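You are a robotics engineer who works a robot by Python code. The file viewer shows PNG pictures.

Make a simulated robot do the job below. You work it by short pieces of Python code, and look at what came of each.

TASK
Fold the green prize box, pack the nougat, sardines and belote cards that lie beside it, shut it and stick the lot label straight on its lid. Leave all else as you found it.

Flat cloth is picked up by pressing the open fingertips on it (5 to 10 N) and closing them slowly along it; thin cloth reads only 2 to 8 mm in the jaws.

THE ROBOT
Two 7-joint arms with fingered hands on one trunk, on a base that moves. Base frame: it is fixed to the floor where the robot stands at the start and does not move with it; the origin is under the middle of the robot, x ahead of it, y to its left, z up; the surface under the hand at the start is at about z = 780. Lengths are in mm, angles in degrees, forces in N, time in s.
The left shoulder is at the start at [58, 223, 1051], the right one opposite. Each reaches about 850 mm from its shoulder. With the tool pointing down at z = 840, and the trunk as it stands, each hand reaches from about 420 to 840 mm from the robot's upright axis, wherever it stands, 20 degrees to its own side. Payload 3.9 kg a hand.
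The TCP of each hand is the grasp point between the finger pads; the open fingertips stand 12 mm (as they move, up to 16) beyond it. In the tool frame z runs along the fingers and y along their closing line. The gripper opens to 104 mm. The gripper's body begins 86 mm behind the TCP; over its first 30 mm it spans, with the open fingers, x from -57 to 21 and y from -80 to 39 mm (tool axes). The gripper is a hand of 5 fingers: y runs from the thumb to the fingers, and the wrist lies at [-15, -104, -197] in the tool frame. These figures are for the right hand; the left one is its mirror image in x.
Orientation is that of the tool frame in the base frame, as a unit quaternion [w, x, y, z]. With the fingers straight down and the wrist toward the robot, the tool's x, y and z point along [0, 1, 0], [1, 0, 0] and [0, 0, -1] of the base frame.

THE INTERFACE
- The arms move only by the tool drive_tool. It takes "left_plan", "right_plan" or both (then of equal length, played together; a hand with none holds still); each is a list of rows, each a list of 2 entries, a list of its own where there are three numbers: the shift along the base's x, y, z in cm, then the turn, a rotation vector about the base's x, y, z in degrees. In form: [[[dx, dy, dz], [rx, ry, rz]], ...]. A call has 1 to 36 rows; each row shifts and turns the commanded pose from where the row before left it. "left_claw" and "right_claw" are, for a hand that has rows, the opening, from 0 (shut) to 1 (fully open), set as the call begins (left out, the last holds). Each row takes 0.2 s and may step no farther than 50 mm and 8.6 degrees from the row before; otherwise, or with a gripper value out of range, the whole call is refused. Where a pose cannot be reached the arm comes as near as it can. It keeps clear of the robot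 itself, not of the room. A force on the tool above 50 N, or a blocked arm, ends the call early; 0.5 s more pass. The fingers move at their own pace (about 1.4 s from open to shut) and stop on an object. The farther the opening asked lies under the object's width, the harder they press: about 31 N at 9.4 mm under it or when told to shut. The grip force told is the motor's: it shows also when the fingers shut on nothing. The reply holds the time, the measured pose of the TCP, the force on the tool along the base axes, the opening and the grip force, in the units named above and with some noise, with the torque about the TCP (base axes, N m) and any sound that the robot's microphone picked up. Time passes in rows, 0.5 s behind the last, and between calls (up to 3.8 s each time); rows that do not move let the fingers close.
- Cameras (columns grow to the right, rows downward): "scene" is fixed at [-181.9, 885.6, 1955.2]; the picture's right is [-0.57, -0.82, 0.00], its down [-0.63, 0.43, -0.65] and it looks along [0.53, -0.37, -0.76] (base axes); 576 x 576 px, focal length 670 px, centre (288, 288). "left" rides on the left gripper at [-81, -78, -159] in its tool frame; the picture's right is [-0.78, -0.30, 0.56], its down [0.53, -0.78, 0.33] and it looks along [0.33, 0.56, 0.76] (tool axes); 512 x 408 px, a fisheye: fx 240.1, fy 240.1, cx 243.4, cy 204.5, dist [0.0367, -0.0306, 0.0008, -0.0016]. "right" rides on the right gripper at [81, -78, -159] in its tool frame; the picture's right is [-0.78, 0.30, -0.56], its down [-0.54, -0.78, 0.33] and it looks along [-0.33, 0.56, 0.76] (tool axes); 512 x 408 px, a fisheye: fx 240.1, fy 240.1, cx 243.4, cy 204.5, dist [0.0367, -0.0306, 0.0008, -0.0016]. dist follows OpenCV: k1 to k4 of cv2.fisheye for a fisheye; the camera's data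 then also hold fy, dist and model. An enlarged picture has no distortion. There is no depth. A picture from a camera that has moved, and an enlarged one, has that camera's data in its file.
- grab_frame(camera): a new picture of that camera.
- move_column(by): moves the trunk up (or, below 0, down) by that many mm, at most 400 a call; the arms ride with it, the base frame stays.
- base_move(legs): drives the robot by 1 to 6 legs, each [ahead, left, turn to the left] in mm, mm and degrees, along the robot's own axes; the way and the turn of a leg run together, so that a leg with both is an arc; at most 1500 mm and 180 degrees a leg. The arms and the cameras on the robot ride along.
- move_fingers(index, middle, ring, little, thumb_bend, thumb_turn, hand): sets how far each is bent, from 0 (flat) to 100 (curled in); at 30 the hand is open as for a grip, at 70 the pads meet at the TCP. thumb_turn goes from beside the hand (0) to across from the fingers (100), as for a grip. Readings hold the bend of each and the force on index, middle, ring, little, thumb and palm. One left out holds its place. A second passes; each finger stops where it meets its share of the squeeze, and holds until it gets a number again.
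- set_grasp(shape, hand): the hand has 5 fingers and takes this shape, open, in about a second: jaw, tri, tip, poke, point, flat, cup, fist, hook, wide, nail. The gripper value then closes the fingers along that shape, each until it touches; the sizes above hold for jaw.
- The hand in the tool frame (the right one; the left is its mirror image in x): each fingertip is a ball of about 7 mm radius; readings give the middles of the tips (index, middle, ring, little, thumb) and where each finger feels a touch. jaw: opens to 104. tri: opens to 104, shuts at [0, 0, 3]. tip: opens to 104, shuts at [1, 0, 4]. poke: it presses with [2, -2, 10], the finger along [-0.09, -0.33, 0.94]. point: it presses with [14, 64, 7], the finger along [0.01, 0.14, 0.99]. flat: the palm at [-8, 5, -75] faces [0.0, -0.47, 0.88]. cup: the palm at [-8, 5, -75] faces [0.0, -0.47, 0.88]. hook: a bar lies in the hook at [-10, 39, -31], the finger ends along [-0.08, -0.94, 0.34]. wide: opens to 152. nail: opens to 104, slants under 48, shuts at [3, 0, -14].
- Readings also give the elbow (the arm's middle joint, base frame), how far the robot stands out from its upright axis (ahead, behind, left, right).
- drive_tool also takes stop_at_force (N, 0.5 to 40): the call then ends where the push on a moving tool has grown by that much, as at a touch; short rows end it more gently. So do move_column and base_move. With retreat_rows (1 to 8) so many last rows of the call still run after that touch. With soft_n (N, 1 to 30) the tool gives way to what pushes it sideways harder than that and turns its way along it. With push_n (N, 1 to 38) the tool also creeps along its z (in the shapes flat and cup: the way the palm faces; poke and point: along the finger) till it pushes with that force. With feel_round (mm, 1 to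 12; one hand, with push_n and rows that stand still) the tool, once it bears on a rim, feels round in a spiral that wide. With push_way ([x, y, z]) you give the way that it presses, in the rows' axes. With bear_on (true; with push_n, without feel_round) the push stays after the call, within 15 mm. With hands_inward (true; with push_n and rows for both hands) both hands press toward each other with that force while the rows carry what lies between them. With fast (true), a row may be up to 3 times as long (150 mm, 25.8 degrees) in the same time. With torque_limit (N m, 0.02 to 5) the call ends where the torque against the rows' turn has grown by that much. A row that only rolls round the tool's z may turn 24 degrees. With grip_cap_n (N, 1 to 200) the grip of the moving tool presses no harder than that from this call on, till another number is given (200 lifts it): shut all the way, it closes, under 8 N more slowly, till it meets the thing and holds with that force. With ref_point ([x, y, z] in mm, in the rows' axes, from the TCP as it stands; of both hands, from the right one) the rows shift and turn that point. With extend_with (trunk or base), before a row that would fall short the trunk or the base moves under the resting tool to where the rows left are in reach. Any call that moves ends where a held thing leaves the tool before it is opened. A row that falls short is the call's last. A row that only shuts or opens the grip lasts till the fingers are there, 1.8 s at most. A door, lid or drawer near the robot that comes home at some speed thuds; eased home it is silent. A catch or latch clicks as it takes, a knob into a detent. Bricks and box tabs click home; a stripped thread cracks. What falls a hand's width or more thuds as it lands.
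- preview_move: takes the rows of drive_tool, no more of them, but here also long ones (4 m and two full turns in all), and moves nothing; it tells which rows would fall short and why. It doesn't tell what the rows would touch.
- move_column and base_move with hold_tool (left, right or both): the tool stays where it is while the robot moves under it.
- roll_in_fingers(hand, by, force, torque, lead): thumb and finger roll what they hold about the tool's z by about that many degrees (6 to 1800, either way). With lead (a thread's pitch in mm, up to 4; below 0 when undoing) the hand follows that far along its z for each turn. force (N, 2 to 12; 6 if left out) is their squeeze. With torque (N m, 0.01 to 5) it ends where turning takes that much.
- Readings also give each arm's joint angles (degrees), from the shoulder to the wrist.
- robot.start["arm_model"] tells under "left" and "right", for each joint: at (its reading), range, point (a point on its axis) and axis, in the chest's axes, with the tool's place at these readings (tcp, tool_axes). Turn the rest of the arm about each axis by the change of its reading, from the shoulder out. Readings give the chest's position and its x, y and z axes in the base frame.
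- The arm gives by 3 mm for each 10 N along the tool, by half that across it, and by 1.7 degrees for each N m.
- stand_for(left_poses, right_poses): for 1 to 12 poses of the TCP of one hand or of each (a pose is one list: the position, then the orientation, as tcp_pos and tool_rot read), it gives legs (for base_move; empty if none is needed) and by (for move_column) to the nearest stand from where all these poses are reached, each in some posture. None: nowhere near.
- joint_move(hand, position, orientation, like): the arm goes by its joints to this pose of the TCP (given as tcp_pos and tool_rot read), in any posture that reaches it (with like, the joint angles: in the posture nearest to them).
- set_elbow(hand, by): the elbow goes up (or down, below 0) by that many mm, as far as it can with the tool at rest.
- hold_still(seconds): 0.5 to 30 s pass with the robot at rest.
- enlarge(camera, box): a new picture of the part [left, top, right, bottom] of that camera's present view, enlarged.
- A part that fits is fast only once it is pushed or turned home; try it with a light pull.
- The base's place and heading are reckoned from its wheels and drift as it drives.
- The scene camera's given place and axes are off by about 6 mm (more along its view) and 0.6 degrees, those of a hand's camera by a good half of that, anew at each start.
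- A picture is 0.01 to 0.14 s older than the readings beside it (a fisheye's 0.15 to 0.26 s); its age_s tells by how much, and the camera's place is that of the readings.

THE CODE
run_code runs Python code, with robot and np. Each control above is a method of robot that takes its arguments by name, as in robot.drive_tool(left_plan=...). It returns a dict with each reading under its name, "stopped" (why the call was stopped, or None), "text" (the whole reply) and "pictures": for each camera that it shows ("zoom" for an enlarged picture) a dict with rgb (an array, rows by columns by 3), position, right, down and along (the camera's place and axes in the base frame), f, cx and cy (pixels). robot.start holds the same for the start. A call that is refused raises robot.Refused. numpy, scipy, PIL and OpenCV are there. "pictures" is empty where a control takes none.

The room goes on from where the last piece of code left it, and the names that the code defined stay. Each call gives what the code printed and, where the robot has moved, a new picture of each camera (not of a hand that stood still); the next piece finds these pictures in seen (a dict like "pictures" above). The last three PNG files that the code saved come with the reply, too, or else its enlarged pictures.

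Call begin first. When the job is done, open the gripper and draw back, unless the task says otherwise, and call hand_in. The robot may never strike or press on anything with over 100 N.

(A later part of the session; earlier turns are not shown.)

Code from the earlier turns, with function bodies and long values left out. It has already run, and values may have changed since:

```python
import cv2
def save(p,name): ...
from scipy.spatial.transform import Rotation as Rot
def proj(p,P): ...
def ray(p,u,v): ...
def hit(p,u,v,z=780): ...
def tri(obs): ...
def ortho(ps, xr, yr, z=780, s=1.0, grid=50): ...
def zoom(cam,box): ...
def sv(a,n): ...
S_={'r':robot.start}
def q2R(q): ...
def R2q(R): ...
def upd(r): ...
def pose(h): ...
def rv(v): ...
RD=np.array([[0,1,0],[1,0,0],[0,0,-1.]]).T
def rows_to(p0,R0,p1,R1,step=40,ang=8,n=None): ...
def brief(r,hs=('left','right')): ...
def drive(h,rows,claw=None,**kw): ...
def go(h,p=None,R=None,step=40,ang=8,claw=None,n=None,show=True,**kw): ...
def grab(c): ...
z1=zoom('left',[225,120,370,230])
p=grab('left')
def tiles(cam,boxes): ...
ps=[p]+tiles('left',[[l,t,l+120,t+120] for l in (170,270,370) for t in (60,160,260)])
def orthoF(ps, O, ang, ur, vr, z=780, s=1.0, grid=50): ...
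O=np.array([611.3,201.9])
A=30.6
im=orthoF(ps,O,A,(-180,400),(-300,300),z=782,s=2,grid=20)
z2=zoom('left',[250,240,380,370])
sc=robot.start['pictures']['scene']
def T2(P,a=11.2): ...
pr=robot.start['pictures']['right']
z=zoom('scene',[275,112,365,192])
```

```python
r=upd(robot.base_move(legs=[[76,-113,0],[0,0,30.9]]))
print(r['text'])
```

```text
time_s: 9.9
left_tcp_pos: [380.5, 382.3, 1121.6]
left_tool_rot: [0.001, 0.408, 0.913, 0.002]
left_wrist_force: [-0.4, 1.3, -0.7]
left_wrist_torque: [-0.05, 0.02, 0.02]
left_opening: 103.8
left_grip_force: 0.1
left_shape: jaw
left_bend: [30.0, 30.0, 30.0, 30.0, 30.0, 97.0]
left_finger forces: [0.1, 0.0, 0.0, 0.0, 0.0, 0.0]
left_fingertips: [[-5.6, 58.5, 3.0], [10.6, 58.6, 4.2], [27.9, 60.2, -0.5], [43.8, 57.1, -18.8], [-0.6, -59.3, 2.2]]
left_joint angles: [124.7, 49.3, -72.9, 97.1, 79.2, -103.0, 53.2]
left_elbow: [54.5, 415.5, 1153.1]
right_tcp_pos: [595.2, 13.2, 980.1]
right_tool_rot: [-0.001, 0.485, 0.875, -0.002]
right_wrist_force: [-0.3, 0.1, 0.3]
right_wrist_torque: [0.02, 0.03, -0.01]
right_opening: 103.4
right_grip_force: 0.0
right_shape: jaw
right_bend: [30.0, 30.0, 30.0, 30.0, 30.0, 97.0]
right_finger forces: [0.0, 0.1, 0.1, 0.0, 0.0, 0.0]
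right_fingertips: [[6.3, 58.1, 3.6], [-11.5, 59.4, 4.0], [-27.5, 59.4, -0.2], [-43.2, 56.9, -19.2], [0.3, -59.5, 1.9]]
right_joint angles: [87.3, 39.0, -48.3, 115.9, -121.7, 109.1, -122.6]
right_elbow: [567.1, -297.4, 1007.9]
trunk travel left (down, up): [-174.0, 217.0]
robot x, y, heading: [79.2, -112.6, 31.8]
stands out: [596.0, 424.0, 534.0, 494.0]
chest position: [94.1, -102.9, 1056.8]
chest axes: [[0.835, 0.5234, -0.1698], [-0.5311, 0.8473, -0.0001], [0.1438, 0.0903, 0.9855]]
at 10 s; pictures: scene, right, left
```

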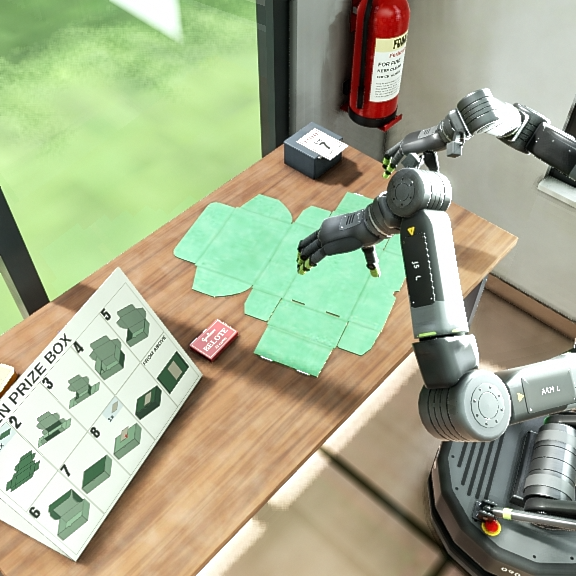

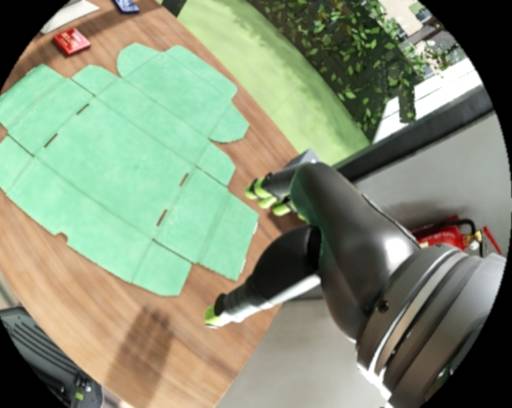

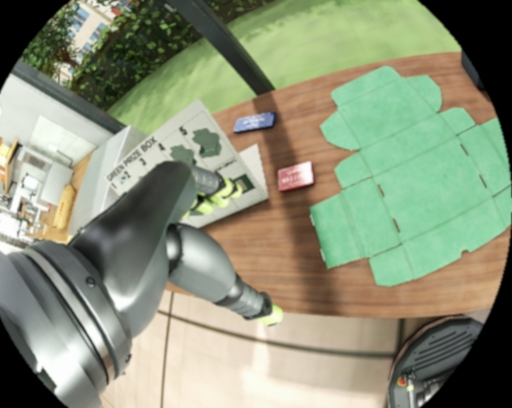

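```python
WF={'O':np.array([611.3,201.9,780.]),'A':30.6}
def RW(): return rv([0,0,WF['A']])
def toW(P): return (np.asarray(P,float)-WF['O'])@RW()
def frW(P): return np.asarray(P,float)@RW().T+WF['O']
def poseW(h):
    p,R=pose(h); return toW(p),RW().T@R
def picW(p):
    q=dict(p); q['position']=toW(p['position'])
    for k in ('right','down','along'): q[k]=RW().T@p[k]
    return q
def G(c): return picW(grab(c))
def Z(c,box): return picW(zoom(c,box))
def tipsW(h):
    p,R=poseW(h); return p+np.array(S_['r'][h+'_fingertips'])@R.T
def st(hs=('left','right'),r=None):
    r=r or S_['r']
    if isinstance(hs,str): hs=(hs,)
    s='t=%.1f stop=%s'%(r['time_s'],r['stopped'])
    for k in r:
        if 'sound' in k or 'heard' in k: s+=' %s=%s'%(k,r[k])
    for h in hs:
        p,R=poseW(h)
        s+='\n  %s p=%s rot=%s F=%s op=%s ff=%s'%(h[0],np.round(p,1).tolist(),np.round(np.degrees(Rot.from_matrix(R@RD.T).as_rotvec()),1).tolist(),np.round(RW().T@np.array(r[h+'_wrist_force']),1).tolist(),r[h+'_opening'],np.round(r[h+'_finger forces'],1).tolist())
    print(s)
def goW(h,p=None,R=None,show=True,**kw):
    r=go(h,None if p is None else frW(p),None if R is None else RW()@R,show=False,**kw)
    if show: st(h)
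    return r
def shape(h,s): return upd(robot.set_grasp(shape=s,hand=h))
def claw(h,c,n=3,**kw): return drive(h,[[[0,0,0],[0,0,0]]]*n,c,**kw)
def fingers(h,**kw): return upd(robot.move_fingers(hand=h,**kw))
goW('left',[-60,150,250],RD); goW('right',[-60,-150,250],RD)
for s in ['poke','point','flat','hook','wide','tip','nail']:
    r=shape('right',s); print(s,r['right_bend'],r['right_fingertips'],r['right_opening'])
for c in (0.6,0.46,0.35,0.2,0.1,0.0):
    r=claw('right',c,5); print(c,r['right_bend'],r['right_fingertips'],r['right_opening'])
r=claw('right',0.35,5)
```

```text
t=12.0 stop=None
  l p=[-58.3, 149.0, 248.1] rot=[-0.3, 0.2, 0.1] F=[-0.2, 0.5, 0.0] op=103.8 ff=[0.0, 0.0, 0.1, 0.1, 0.0, 0.0]
t=13.3 stop=None
  r p=[-60.4, -148.5, 250.0] rot=[0.2, -0.1, 0.4] F=[-0.2, -0.3, -0.4] op=103.6 ff=[0.0, 0.0, 0.1, 0.0, 0.0, 0.0]
poke [70.0, 90.0, 93.0, 93.0, 100.0, 91.0] [[1.6, 3.6, 3.6], [-8.7, -2.7, -42.4], [-25.6, -7.6, -52.8], [-38.0, -8.8, -57.8], [12.2, 1.1, -35.7]] 0.0
point [28.0, 96.0, 98.0, 97.0, 100.0, 61.0] [[13.0, 60.2, 2.2], [-9.8, -8.3, -51.6], [-24.4, -9.7, -58.8], [-37.9, -9.1, -63.4], [18.9, 33.6, -28.2]] 0.0
flat [2.0, 6.0, 8.0, 18.0, 34.0, 12.0] [[12.4, 92.4, -20.1], [-10.3, 97.6, -12.4], [-31.6, 89.5, -14.6], [-55.4, 65.4, -25.5], [40.7, 56.9, -46.3]] 0.0
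hook [57.0, 48.0, 55.0, 64.0, 77.0, 14.0] [[8.2, 35.5, -14.9], [-10.9, 39.9, -8.1], [-28.6, 34.2, -15.6], [-47.3, 23.8, -28.6], [46.8, 49.6, -42.9]] 40.2
wide [15.0, 18.0, 19.0, 6.0, 0.0, 79.0] [[5.8, 81.0, -14.0], [-10.8, 79.1, -12.3], [-28.1, 76.4, -14.1], [-46.1, 73.3, -32.6], [4.4, -79.8, -11.8]] 128.0
tip [30.0, 92.0, 93.0, 92.0, 30.0, 97.0] [[0.2, 58.6, 1.0], [-8.4, -2.6, -45.5], [-26.7, -7.3, -52.5], [-37.3, -7.7, -55.1], [-0.1, -59.6, 1.2]] 98.8
nail [30.0, 93.0, 95.0, 96.0, 33.0, 98.0] [[0.2, 58.6, 1.0], [-8.5, -3.9, -47.3], [-25.4, -7.0, -55.1], [-36.1, -7.8, -61.8], [-0.1, -59.6, 1.2]] 99.4
0.6 [49.0, 93.0, 95.0, 96.0, 39.0, 100.0] [[0.2, 38.4, -2.1], [-8.5, -3.9, -47.3], [-25.4, -7.0, -55.1], [-36.1, -7.1, -61.7], [-0.7, -38.6, -3.6]] 62.5
0.46 [60.0, 93.0, 95.0, 96.0, 39.0, 100.0] [[0.7, 31.2, -13.0], [-8.5, -3.9, -47.3], [-25.5, -6.2, -55.8], [-36.5, -8.3, -61.2], [0.7, -32.2, -13.9]] 47.8
0.35 [67.0, 93.0, 95.0, 96.0, 47.0, 100.0] [[1.6, 25.6, -13.5], [-8.5, -3.9, -47.3], [-25.3, -7.0, -55.3], [-36.0, -8.9, -60.9], [0.7, -25.9, -13.8]] 35.9
0.2 [72.0, 93.0, 95.0, 96.0, 50.0, 100.0] [[3.1, 17.3, -14.5], [-8.5, -3.9, -47.3], [-25.3, -7.0, -55.3], [-36.2, -8.0, -62.2], [2.3, -19.3, -14.9]] 20.9
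0.1 [74.0, 93.0, 95.0, 96.0, 50.0, 100.0] [[2.8, 12.0, -14.4], [-8.5, -3.9, -47.3], [-25.3, -7.0, -55.3], [-35.4, -8.3, -61.7], [3.2, -12.5, -15.1]] 10.5
0.0 [77.0, 99.0, 100.0, 100.0, 51.0, 100.0] [[5.0, 2.9, -14.5], [-8.3, -3.6, -55.7], [-24.1, -7.8, -63.6], [-36.2, -7.2, -68.4], [1.8, -5.7, -15.0]] 0.1
at 34 s; pictures: scene, right, left
```

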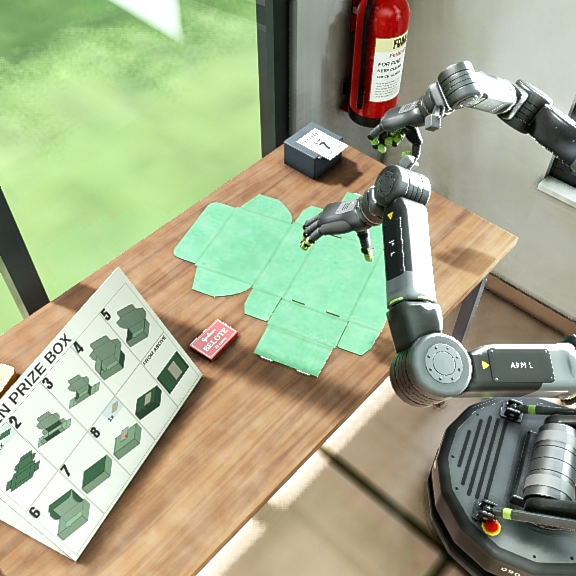

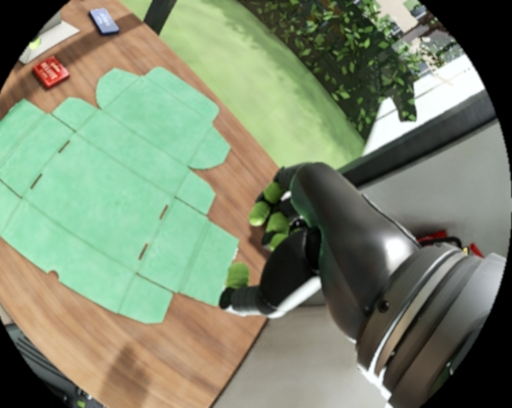

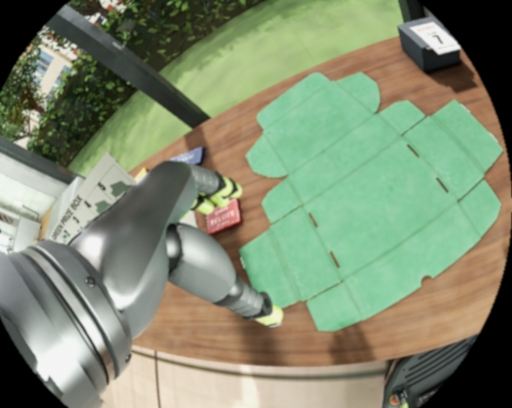

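```python
def ZP(c,P,half=48,p=None):
    p=p or G(c); uv=proj(p,np.asarray(P,float)); h,w=p['rgb'].shape[:2]
    l=int(np.clip(uv[0]-half,0,w-2*half)); t=int(np.clip(uv[1]-half,0,h-2*half))
    return Z(c,[l,t,l+2*half,t+2*half])
def cat(zs,n='a.png',H=576):
    sv(np.hstack([cv2.resize(z['rgb'] if isinstance(z,dict) else z,(int(H*(z['rgb'] if isinstance(z,dict) else z).shape[1]/(z['rgb'] if isinstance(z,dict) else z).shape[0]),H)) for z in zs]),n)
goW('left',[-120,260,250],RD)
goW('right',[-60,-60,150],rv([25,0,0])@RD)
P=poseW('right')[0]
cat([ZP('scene',P+[0,0,30],40),ZP('right',P+[0,0,14],55)])
print(G('scene')['position'])
```

```text
t=36.1 stop=None
  l p=[-121.6, 260.0, 250.1] rot=[0.3, -0.2, -0.3] F=[0.4, -0.3, -0.7] op=103.8 ff=[0.0, 0.0, 0.1, 0.1, 0.0, 0.1]
t=38.1 stop=None
  r p=[-59.6, -64.0, 150.7] rot=[24.9, -0.0, -0.1] F=[-1.0, 0.0, 0.4] op=35.8 ff=[0.0, 0.0, 0.0, 0.0, 0.0, 0.1]
[-334.70895987  992.26097484 1175.2       ]
at 38 s; pictures: scene, right, left, a.png
```

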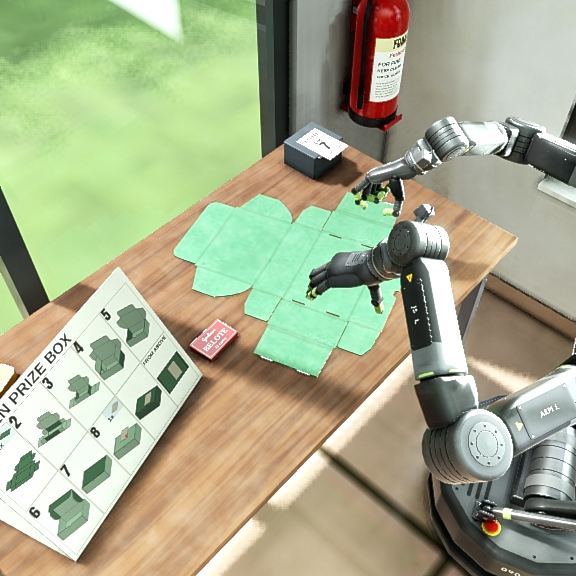

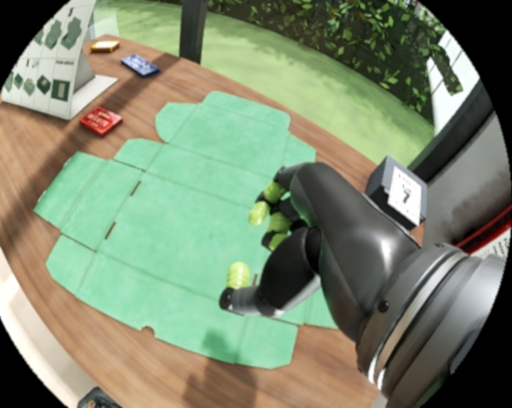

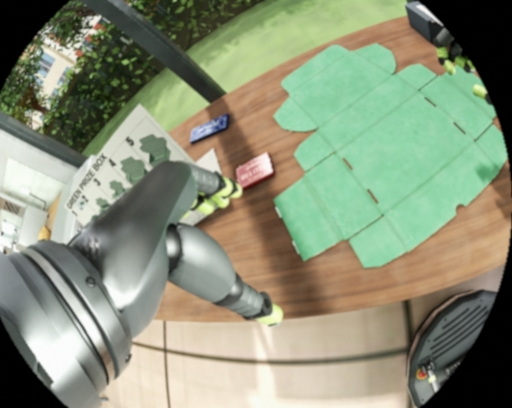

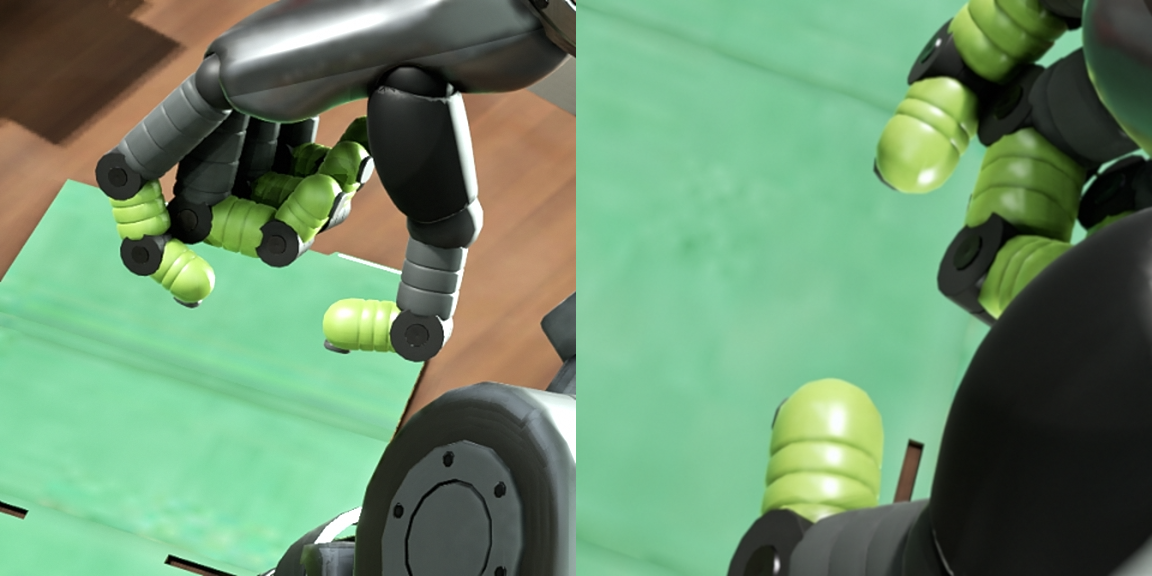

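```python
def tilesW(c,region,z=0,size=110):
    # enlarged pictures covering region (ur,vr) in W
    p=G(c); (u0,u1),(v0,v1)=region
    P=np.array([[u,v,z] for u in np.linspace(u0,u1,9) for v in np.linspace(v0,v1,9)])
    uv=proj(p,P); h,w=p['rgb'].shape[:2]
    uv=uv[(uv[:,0]>0)&(uv[:,0]<w)&(uv[:,1]>0)&(uv[:,1]<h)]
    out=[p]; cells=set((int(a//(size-10)),int(b//(size-10))) for a,b in uv)
    for i,j in cells:
        l=min(i*(size-10),w-size); t=min(j*(size-10),h-size)
        out.append(Z(c,[l,t,l+size,t+size]))
    return out
BL=[]
def blank_lines():
    L=[]
    for s in (1,-1):
        L+=[[(-155,0),(-155,117.5*s),(-150,165*s),(-137,191*s),(-82,191*s),(-80,119*s),(-80,197*s),(-76,204*s),(-73,278*s),(73,278*s),(76,204*s),(80,197*s),(80,119*s),(82,191*s),(137,191*s),(150,165*s),(155,117.5*s),(155,0)],
            [(-78.5,0),(-78.5,119*s),(78.5,119*s),(78.5,0)],[(155,109*s),(308,109*s),(308,0)],[(308,103*s),(379,103*s),(379,0)],[(300,109*s),(278,177*s),(222,177*s)]]
    return L
def drawL(im,L,ur,vr,s,col=(255,0,0)):
    for l in L:
        pts=np.array([[(vr[1]-v)*s,(ur[1]-u)*s] for u,v in l])
        cv2.polylines(im,[np.round(pts*16).astype(np.int32)],False,col,1,cv2.LINE_AA,4)
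    return im
goW('right',[-60,-150,200],RD); goW('left',[-60,170,200],RD)
reg=((-200,200),(-300,300))
ims=[drawL(ortho(tilesW(c,reg),*reg,z=2,s=1.5,grid=0),blank_lines(),*reg,1.5) for c in ('left','right')]
sv(np.vstack(ims),'a.png')
```

```text
t=39.3 stop=None
  r p=[-59.4, -149.0, 199.5] rot=[0.1, 0.3, -0.2] F=[0.3, 0.3, 0.3] op=35.8 ff=[0.0, 0.1, 0.0, 0.1, 0.0, 0.0]
t=41.0 stop=None
  l p=[-59.6, 170.5, 199.4] rot=[-0.2, -0.1, 0.1] F=[-0.7, -0.3, -0.1] op=103.8 ff=[0.0, 0.0, 0.1, 0.0, 0.0, 0.0]
at 41 s; pictures: scene, right, left, a.png
```

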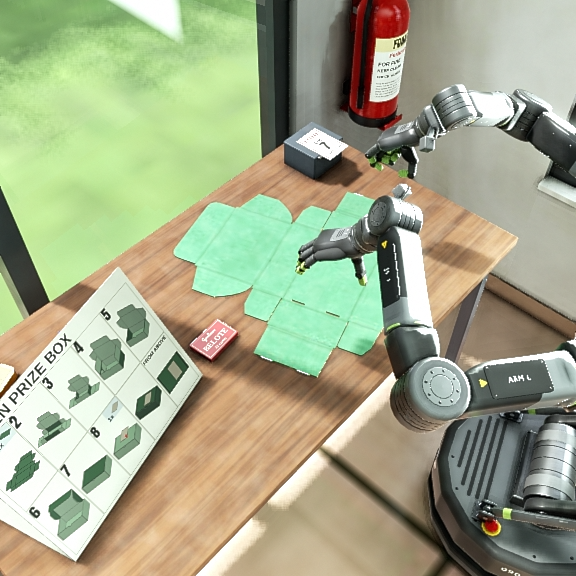

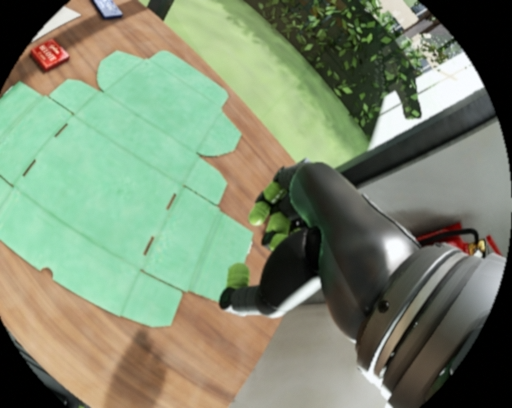

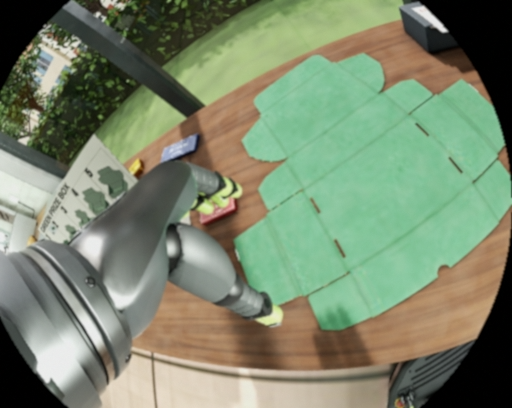

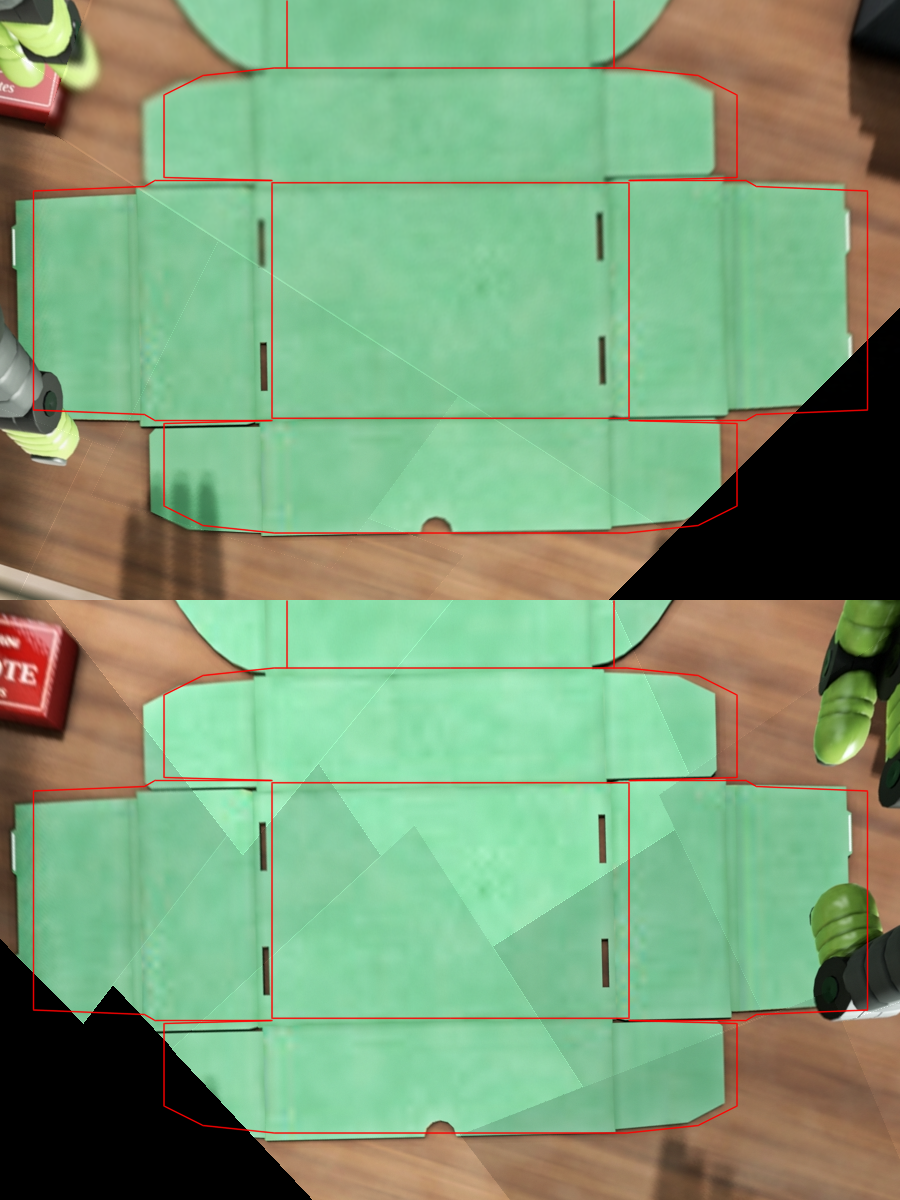

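```python
WF['O']=frW([-1.8,11.4,0]); WF['A']+=1.2
SC={'d':np.zeros(3),'a':0.,'c':WF['O'].copy()}
def picW(p):
    q=dict(p); pos=p['position']; M=np.eye(3)
    if abs(pos[2]-1955.2)<0.5:
        M=rv([0,0,SC['a']]); pos=SC['c']+M@(pos-SC['c'])+SC['d']
    q['position']=toW(pos)
    for k in ('right','down','along'): q[k]=RW().T@M@p[k]
    return q
goW('left',[-330,330,200],RD)
reg=((-200,400),(-300,300))
im=ortho(tilesW('scene',reg),*reg,z=2,s=2,grid=0); im0=im.copy()
sv(drawL(im,blank_lines(),*reg,2),'a.png')
```

```text
t=43.7 stop=None
  l p=[-290.0, 306.8, 204.0] rot=[-0.1, 0.4, 0.1] F=[-0.1, 0.1, 0.5] op=103.8 ff=[0.1, 0.0, 0.1, 0.0, 0.1, 0.0]
at 44 s; pictures: scene, left, a.png
```

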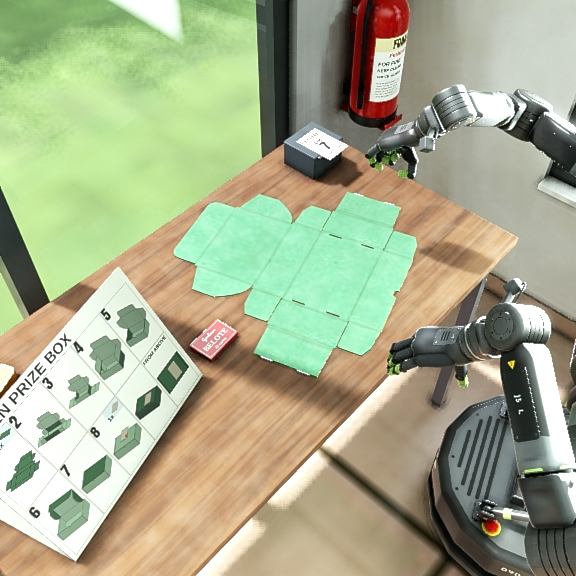

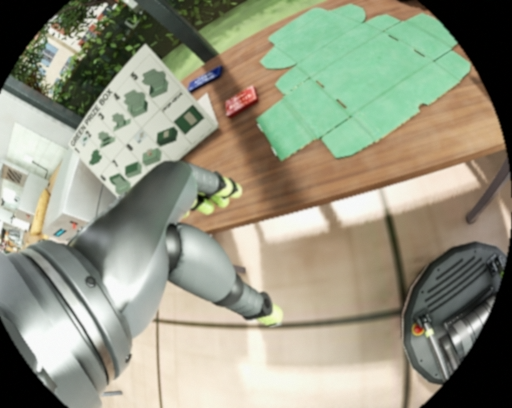

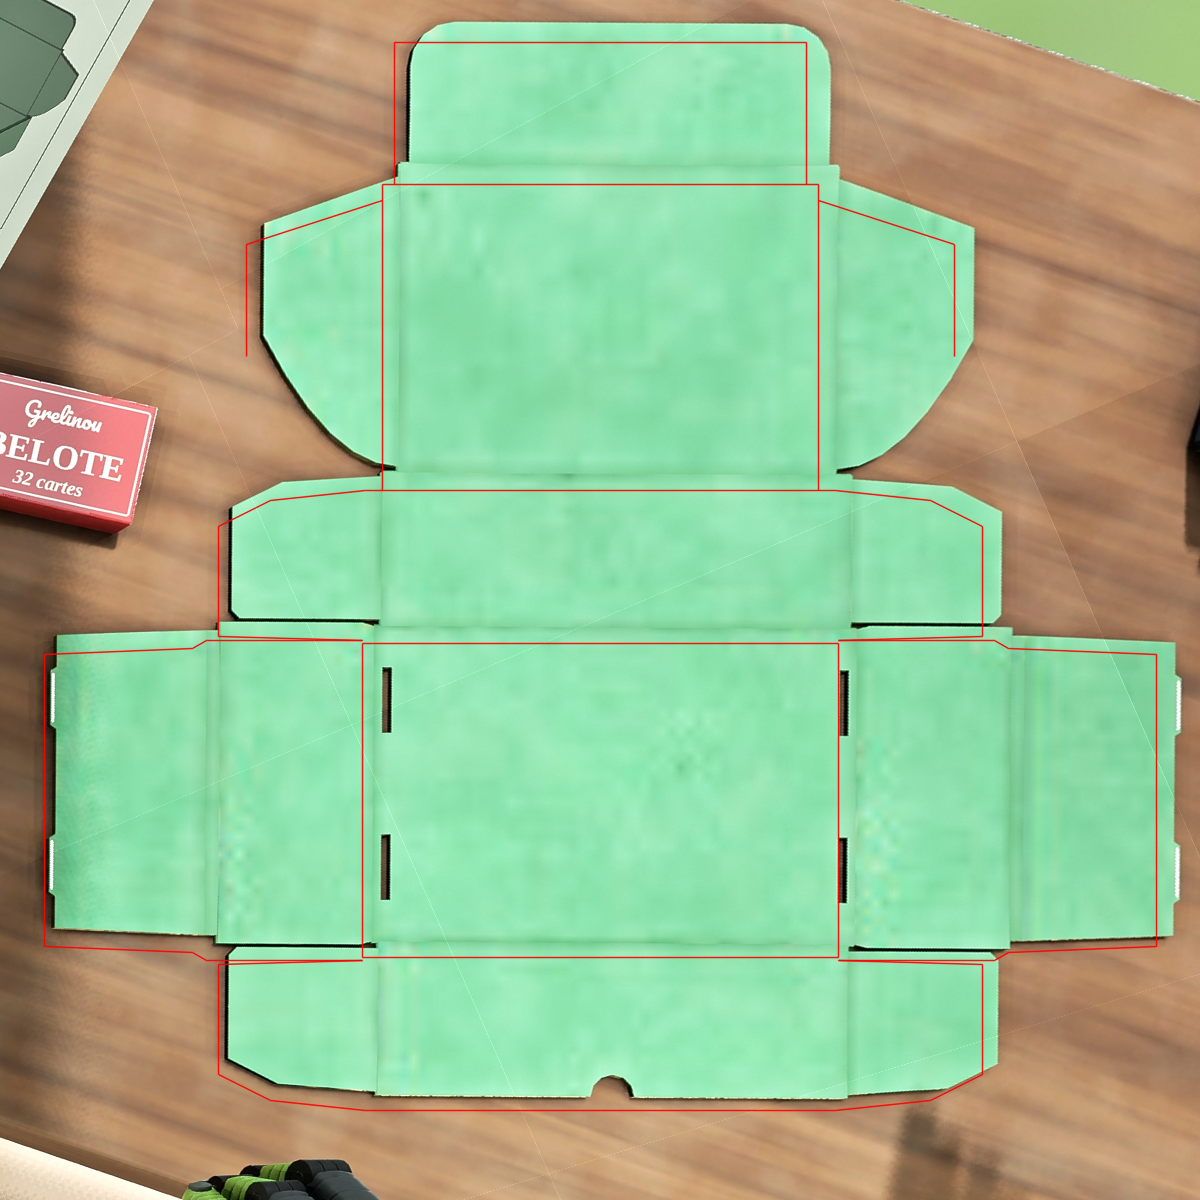

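```python
SC['a']=0.44; SC['d']=RW()@np.array([-7.4,7.6,0])
def dW(h,dp,dr=(0,0,0),n=1,claw=None,show=True,**kw):
    row=[(RW()@np.asarray(dp,float)/n/10).tolist(),(RW()@np.asarray(dr,float)/n).tolist()]
    r=drive(h,[row]*n,claw,**kw)
    if show: st(h)
    return r
FI={'index':0,'middle':1,'ring':2,'little':3,'thumb':4}
def tipT(h,f): return np.array(S_['r'][h+'_fingertips'][FI[f]],float)
def tipW(h,f): return tipsW(h)[FI[f]]
def goTip(h,f,P,R=None,**kw):
    if R is None: R=poseW(h)[1]
    return goW(h,np.asarray(P,float)-R@tipT(h,f),R,**kw)
r=fingers('right',index=0); print(r['right_bend'],r['right_fingertips'])
goTip('right','thumb',[-178,-50,30],RD)
print(tipsW('right').round(1))
r=dW('right',[0,0,-30],n=20,stop_at_force=2.0)
print(tipsW('right').round(1)); print(r['text'])
```

```text
[34.0, 93.0, 95.0, 96.0, 42.0, 100.0] [[9.0, 60.3, -7.6], [-9.3, -4.0, -46.9], [-24.6, -6.7, -55.3], [-36.7, -8.0, -62.3], [1.9, -26.1, -15.4]]
t=47.1 stop=None
  r p=[-150.6, -53.7, 14.5] rot=[-0.2, -0.4, 0.2] F=[-0.7, 0.9, 0.3] op=107.6 ff=[0.0, 0.0, 0.0, 0.0, 0.0, 0.1]
[[ -55.   -41.3   39.3]
 [-154.9  -62.8   61.4]
 [-157.6  -78.1   69.8]
 [-158.9  -90.2   76.9]
 [-176.9  -52.3   29.3]]
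t=50.9 stop=stopped in row 16 (right hand): the force on the tool changed by as much as was asked; the commanded pose now lies on the row's line, as far along as the tool got
  r p=[-151.5, -50.3, -7.6] rot=[-0.3, -0.2, 0.2] F=[-0.3, 0.8, 0.1] op=107.6 ff=[0.0, 0.0, 0.0, 0.0, 0.2, 0.0]
[[ -55.8  -37.8   16.8]
 [-155.6  -59.4   39.3]
 [-158.3  -74.6   47.8]
 [-159.6  -86.7   54.9]
 [-177.6  -48.     7.5]]
time_s: 50.9
left_tcp_pos: [195.4, 318.6, 983.9]
left_tool_rot: [-0.001, 0.485, 0.874, -0.003]
left_wrist_force: [-0.8, -0.7, 0.3]
left_wrist_torque: [-0.01, -0.02, 0.02]
left_opening: 103.8
left_grip_force: 0.0
left_shape: jaw
left_bend: [30.0, 30.0, 30.0, 30.0, 30.0, 97.0]
left_finger forces: [0.1, 0.0, 0.1, 0.0, 0.0, 0.1]
left_fingertips: [[-5.6, 58.5, 3.0], [10.6, 58.6, 4.2], [27.9, 60.2, -0.5], [43.8, 57.1, -18.8], [-0.6, -59.3, 2.2]]
left_joint angles: [113.5, 90.2, -65.9, 143.9, 91.2, -90.7, 53.6]
left_elbow: [-153.8, 392.8, 1060.3]
right_tcp_pos: [501.7, 88.2, 772.4]
right_tool_rot: [0.003, 0.485, 0.875, 0.0]
right_wrist_force: [-0.7, 0.5, 0.1]
right_wrist_torque: [-0.04, 0.0, -0.01]
right_opening: 107.6
right_grip_force: 0.3
right_shape: fingers
right_bend: [0.0, 93.0, 95.0, 96.0, 45.0, 100.0]
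right_finger forces: [0.0, 0.0, 0.0, 0.0, 0.2, 0.0]
right_fingertips: [[12.0, 95.8, -24.2], [-9.3, -4.0, -46.9], [-24.6, -6.7, -55.3], [-36.7, -8.0, -62.3], [2.3, -26.0, -15.2]]
right_joint angles: [75.6, 29.8, -80.1, 120.2, -146.7, 94.9, -97.1]
right_elbow: [551.6, -252.4, 935.7]
right joints allow a turn about the tool's z of: [280.0, -60.0]
trunk travel left (down, up): [-175.0, 217.0]
robot x, y, heading: [79.2, -112.6, 31.8]
stands out: [574.0, 424.0, 619.0, 433.0]
chest position: [92.8, -102.8, 1056.6]
chest axes: [[0.8356, 0.5231, -0.1678], [-0.5308, 0.8475, -0.0013], [0.1416, 0.0901, 0.9858]]
stopped in row 16 (right hand): the force on the tool changed by as much as was asked; the commanded pose now lies on the row's line, as far along as the tool got
at 51 s; pictures: scene, right
```

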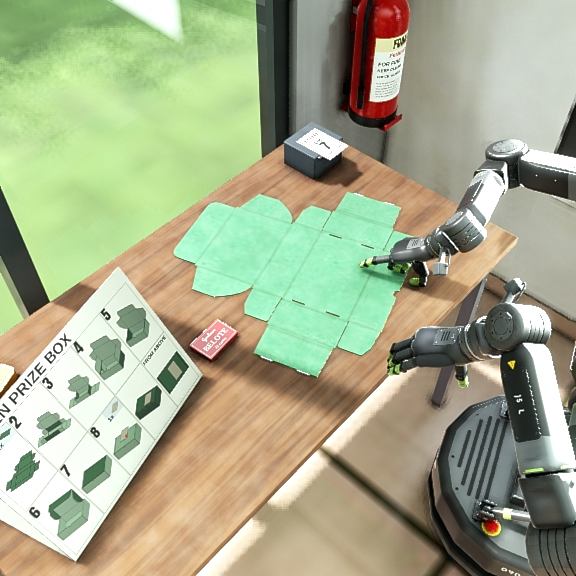

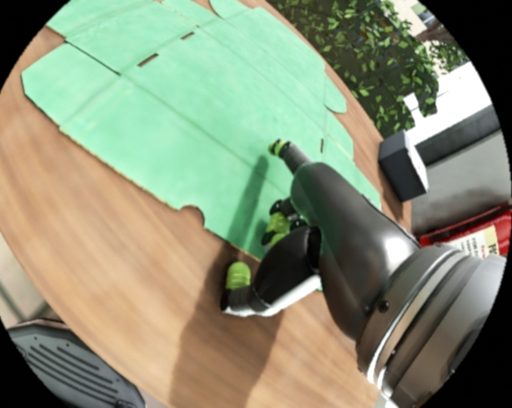

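```python
def prevW(h,p,R,**kw):
    p0,R0=pose(h); rows=rows_to(p0,R0,frW(p),RW()@R,**kw)
    t=robot.preview_move(**{h+'_plan':rows[:36]})['text']; print(t.split('fingertips')[0][:600]); 
def yaw(a): return rv([0,0,a])
dW('right',[0,0,4])
shape('left','point'); upd(robot.hold_still(seconds=0.7))
print(S_['r']['left_fingertips'])
RL=yaw(-70)@RD
goW('left',[-60,200,150],yaw(-30)@RD)
P=np.array([40,60,30])-RL@tipT('left','index')
prevW('left',P,RL)
goW('left',P,RL)
print(tipsW('left').round(1),S_['r']['left_joint angles'],toW(S_['r']['left_elbow']))
```

```text
t=51.5 stop=None
  r p=[-151.0, -51.4, -2.0] rot=[-0.2, -0.4, 0.1] F=[-0.8, 0.5, -0.3] op=107.6 ff=[0.1, 0.1, 0.1, 0.0, 0.0, 0.1]
[[-14.1, 63.0, -0.3], [9.6, -7.1, -57.2], [24.8, -8.9, -62.8], [37.4, -9.7, -66.5], [-17.8, 30.1, -27.6]]
t=55.7 stop=None
  l p=[-60.9, 202.1, 149.7] rot=[0.0, 0.2, -29.9] F=[0.0, 0.6, -0.1] op=96.1 ff=[0.1, 0.0, 0.0, 0.1, 0.0, 0.0]
every row is in reach
left 
t=57.6 stop=None
  l p=[33.4, 121.8, 29.2] rot=[0.1, -0.1, -70.2] F=[-0.3, -0.8, 0.0] op=0.0 ff=[0.0, 0.0, 0.0, 0.0, 0.1, 0.1]
[[ 41.5  57.7  29.5]
 [ 39.9 131.7  86.4]
 [ 53.6 138.5  92. ]
 [ 65.2 143.6  95.8]
 [ 26.8  87.4  56.8]] [87.9, 26.2, -73.3, 57.4, 100.6, -66.4, -46.0] [-264.43135398  353.74754061  213.7       ]
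at 58 s; pictures: scene, right, left
```

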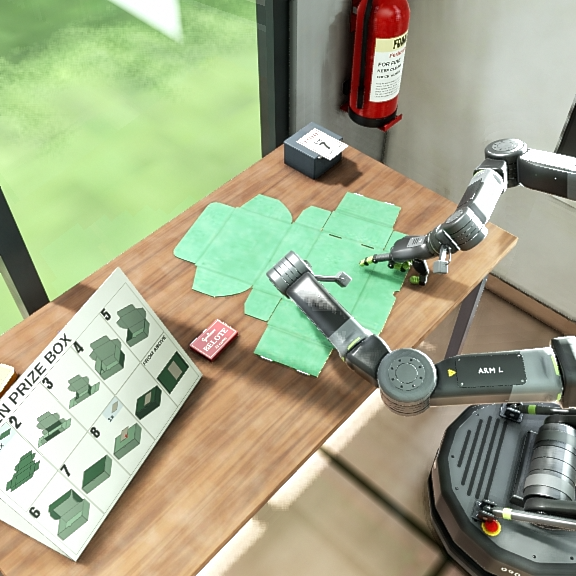

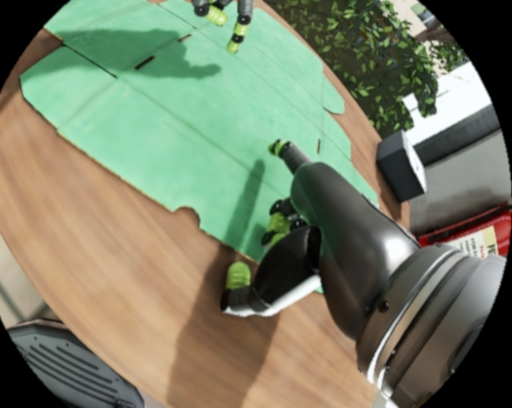

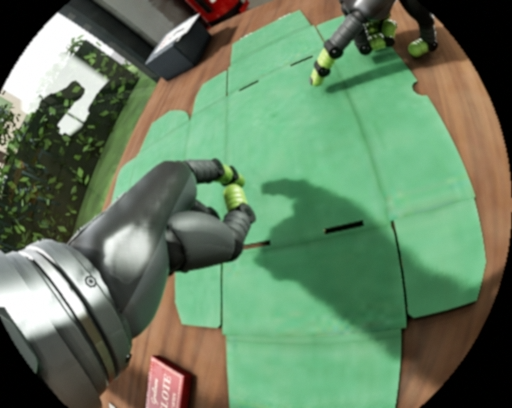

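```python
Z0=[[0,0,0],[0,0,0]]
def press(h,N=8,n=6,way=(0,0,-1),bear=True,**kw):
    r=drive(h,[Z0]*n,push_n=N,push_way=(RW()@np.array(way,float)).tolist(),**({'bear_on':True} if bear else {}),**kw); st(h); return r
dW('left',[0,0,-26],n=13,stop_at_force=2)
print(tipW('left','index'))
r=press('left',8); print(tipW('left','index'))
r=dW('right',[0,0,-8],n=8,stop_at_force=1.5); print(tipW('right','thumb'))
r=press('right',2.5,n=4,bear=False); print(tipW('right','thumb'))
for i in range(4):
    r=dW('right',[4,0,0],n=2,push_n=2.5,push_way=[0,0,-1]); print(tipW('right','thumb'))
st()
P=tipW('right','thumb')
cat([ZP('left',P,30),ZP('right',P,45),ZP('scene',P,25)])
```

```text
t=60.7 stop=stopped in row 13 (left hand): the force on the tool changed by as much as was asked; the commanded pose now lies on the row's line, as far along as the tool got
  l p=[33.3, 121.7, 7.9] rot=[-0.3, -0.3, -70.1] F=[1.4, -0.0, 1.6] op=0.0 ff=[1.8, 0.1, 0.1, 0.0, 0.1, 0.0]
[41.47687426 57.69527648  8.6065925 ]
t=62.4 stop=None
  l p=[34.5, 121.9, 5.5] rot=[-0.7, -1.1, -70.1] F=[-2.1, 2.0, 8.3] op=96.1 ff=[8.0, 0.1, 0.0, 0.1, 0.0, 0.0]
[42.65644117 57.91561323  7.0787149 ]
t=64.3 stop=stopped in row 7 (right hand): the force on the tool changed by as much as was asked; the commanded pose now lies on the row's line, as far along as the tool got
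  r p=[-151.0, -52.7, -8.1] rot=[-0.1, -0.2, 0.1] F=[0.1, 0.1, -0.3] op=107.3 ff=[0.1, 0.0, 0.1, 0.0, 0.3, 0.0]
[-177.01507097  -50.38259703    6.99805906]
t=65.5 stop=None
  r p=[-150.5, -52.7, -8.3] rot=[-0.1, -0.3, 0.2] F=[-1.5, 0.9, 2.7] op=107.8 ff=[0.0, 0.0, 0.0, 0.0, 2.4, 0.1]
[-176.5981654   -50.46349726    6.75485334]
t=66.2 stop=None
  r p=[-148.2, -52.0, -6.8] rot=[-0.1, -0.3, 0.2] F=[-1.0, -0.2, 1.4] op=108.3 ff=[0.1, 0.0, 0.0, 0.0, 2.8, 0.0]
[-174.28981666  -49.77681968    8.25485334]
t=67.1 stop=None
  r p=[-143.1, -52.5, -7.2] rot=[-0.1, -0.3, 0.2] F=[-1.4, -0.4, 1.8] op=108.3 ff=[0.0, 0.1, 0.0, 0.0, 2.8, 0.1]
[-169.16831194  -50.24606315    7.85485334]
t=68.1 stop=None
  r p=[-137.7, -51.2, -7.8] rot=[-0.1, -0.3, 0.2] F=[-0.8, 0.3, 1.9] op=108.3 ff=[0.1, 0.0, 0.0, 0.1, 2.4, 0.0]
[-163.49275036  -50.18600303    6.95835913]
t=68.8 stop=None
  r p=[-135.7, -50.7, -7.1] rot=[-0.0, -0.2, 0.2] F=[-2.4, 0.3, 3.8] op=109.1 ff=[0.0, 0.0, 0.0, 0.0, 4.7, 0.1]
[-162.6668607   -50.56513239    6.92668207]
t=68.8 stop=None
  l p=[34.1, 121.6, 6.2] rot=[-0.8, -1.0, -70.3] F=[-0.4, 0.8, 7.6] op=95.9 ff=[7.5, 0.1, 0.1, 0.0, 0.0, 0.1]
  r p=[-135.7, -50.7, -7.1] rot=[-0.0, -0.2, 0.2] F=[-2.4, 0.3, 3.8] op=109.1 ff=[0.0, 0.0, 0.0, 0.0, 4.7, 0.1]
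at 69 s; pictures: scene, right, left, a.png
```

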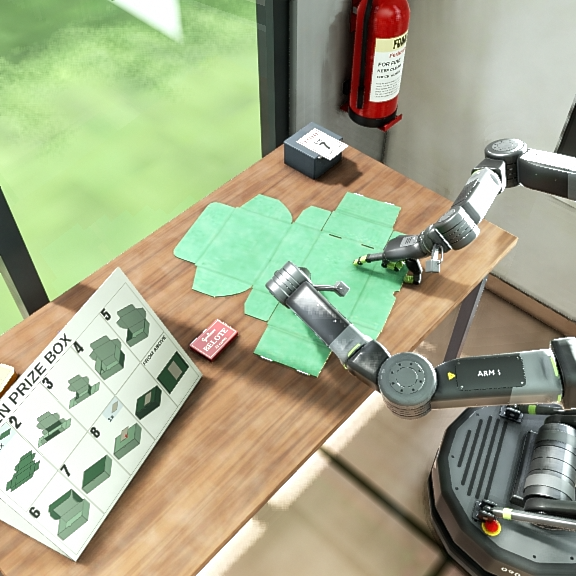

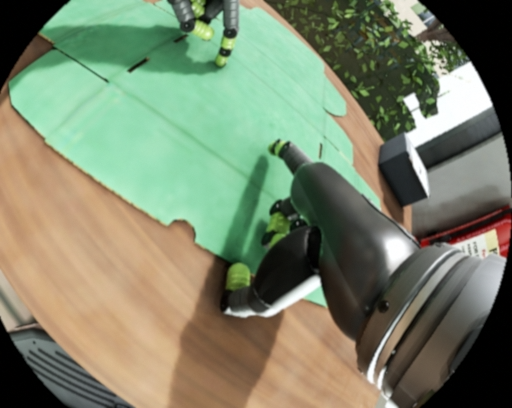

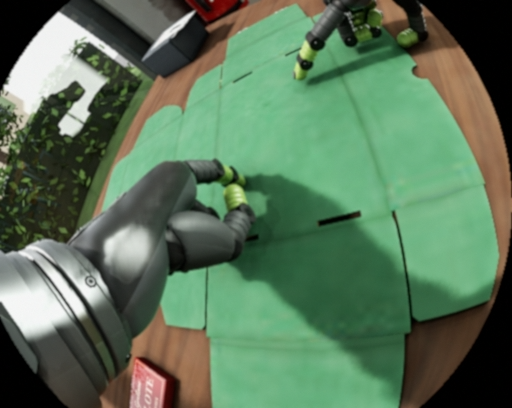

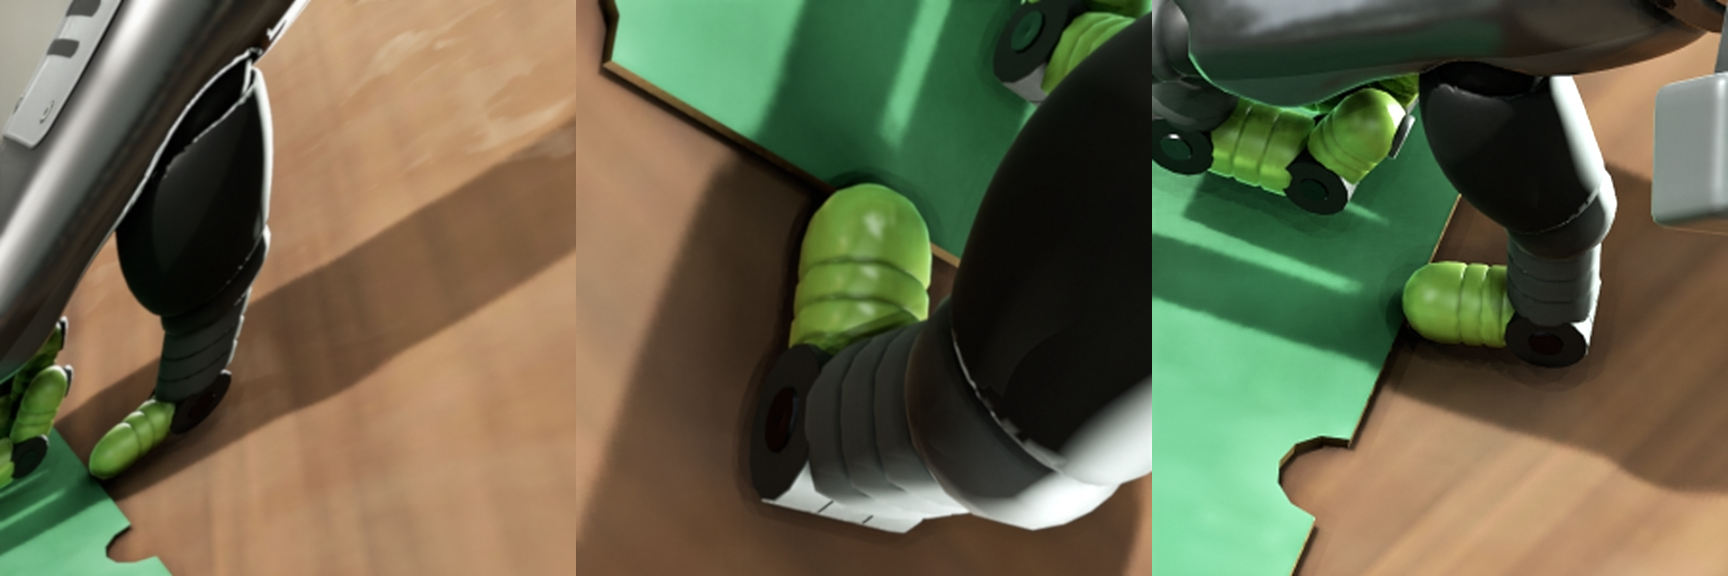

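```python
r=dW('right',[2,0,0],n=2,push_n=3,push_way=[0,0,-1]); print(tipW('right','thumb'))
for i in range(3):
    r=dW('right',[0.8,0,3],n=2); print(tipW('right','thumb'))
P=tipW('right','thumb')
cat([ZP('left',P,30),ZP('right',P,45),ZP('scene',P,25)])
```

```text
t=69.5 stop=None
  r p=[-132.9, -52.6, -6.3] rot=[-0.1, -0.2, 0.2] F=[-5.1, -1.1, 4.9] op=109.7 ff=[0.0, 0.0, 0.1, 0.0, 6.9, 0.0]
[-160.44972432  -51.61712574    8.59593398]
t=70.3 stop=None
  r p=[-132.2, -52.5, -6.4] rot=[-0.1, -0.2, 0.2] F=[-3.7, -1.0, -0.8] op=109.9 ff=[0.0, 0.1, 0.0, 0.1, 3.5, 0.1]
[-159.82455279  -51.49696544    7.1953255 ]
t=71.0 stop=None
  r p=[-131.9, -52.8, -5.1] rot=[-0.1, -0.3, 0.2] F=[-3.4, -0.9, -0.4] op=109.9 ff=[0.0, 0.0, 0.0, 0.0, 3.4, 0.0]
[-159.56097902  -51.80608448    8.44805117]
t=71.7 stop=None
  r p=[-130.1, -51.0, 1.2] rot=[-0.1, -0.5, 0.2] F=[0.1, 0.9, 0.6] op=108.0 ff=[0.0, 0.0, 0.0, 0.0, 0.1, 0.0]
[-156.26595547  -49.72600497   15.8844487 ]
at 72 s; pictures: scene, right, a.png
```

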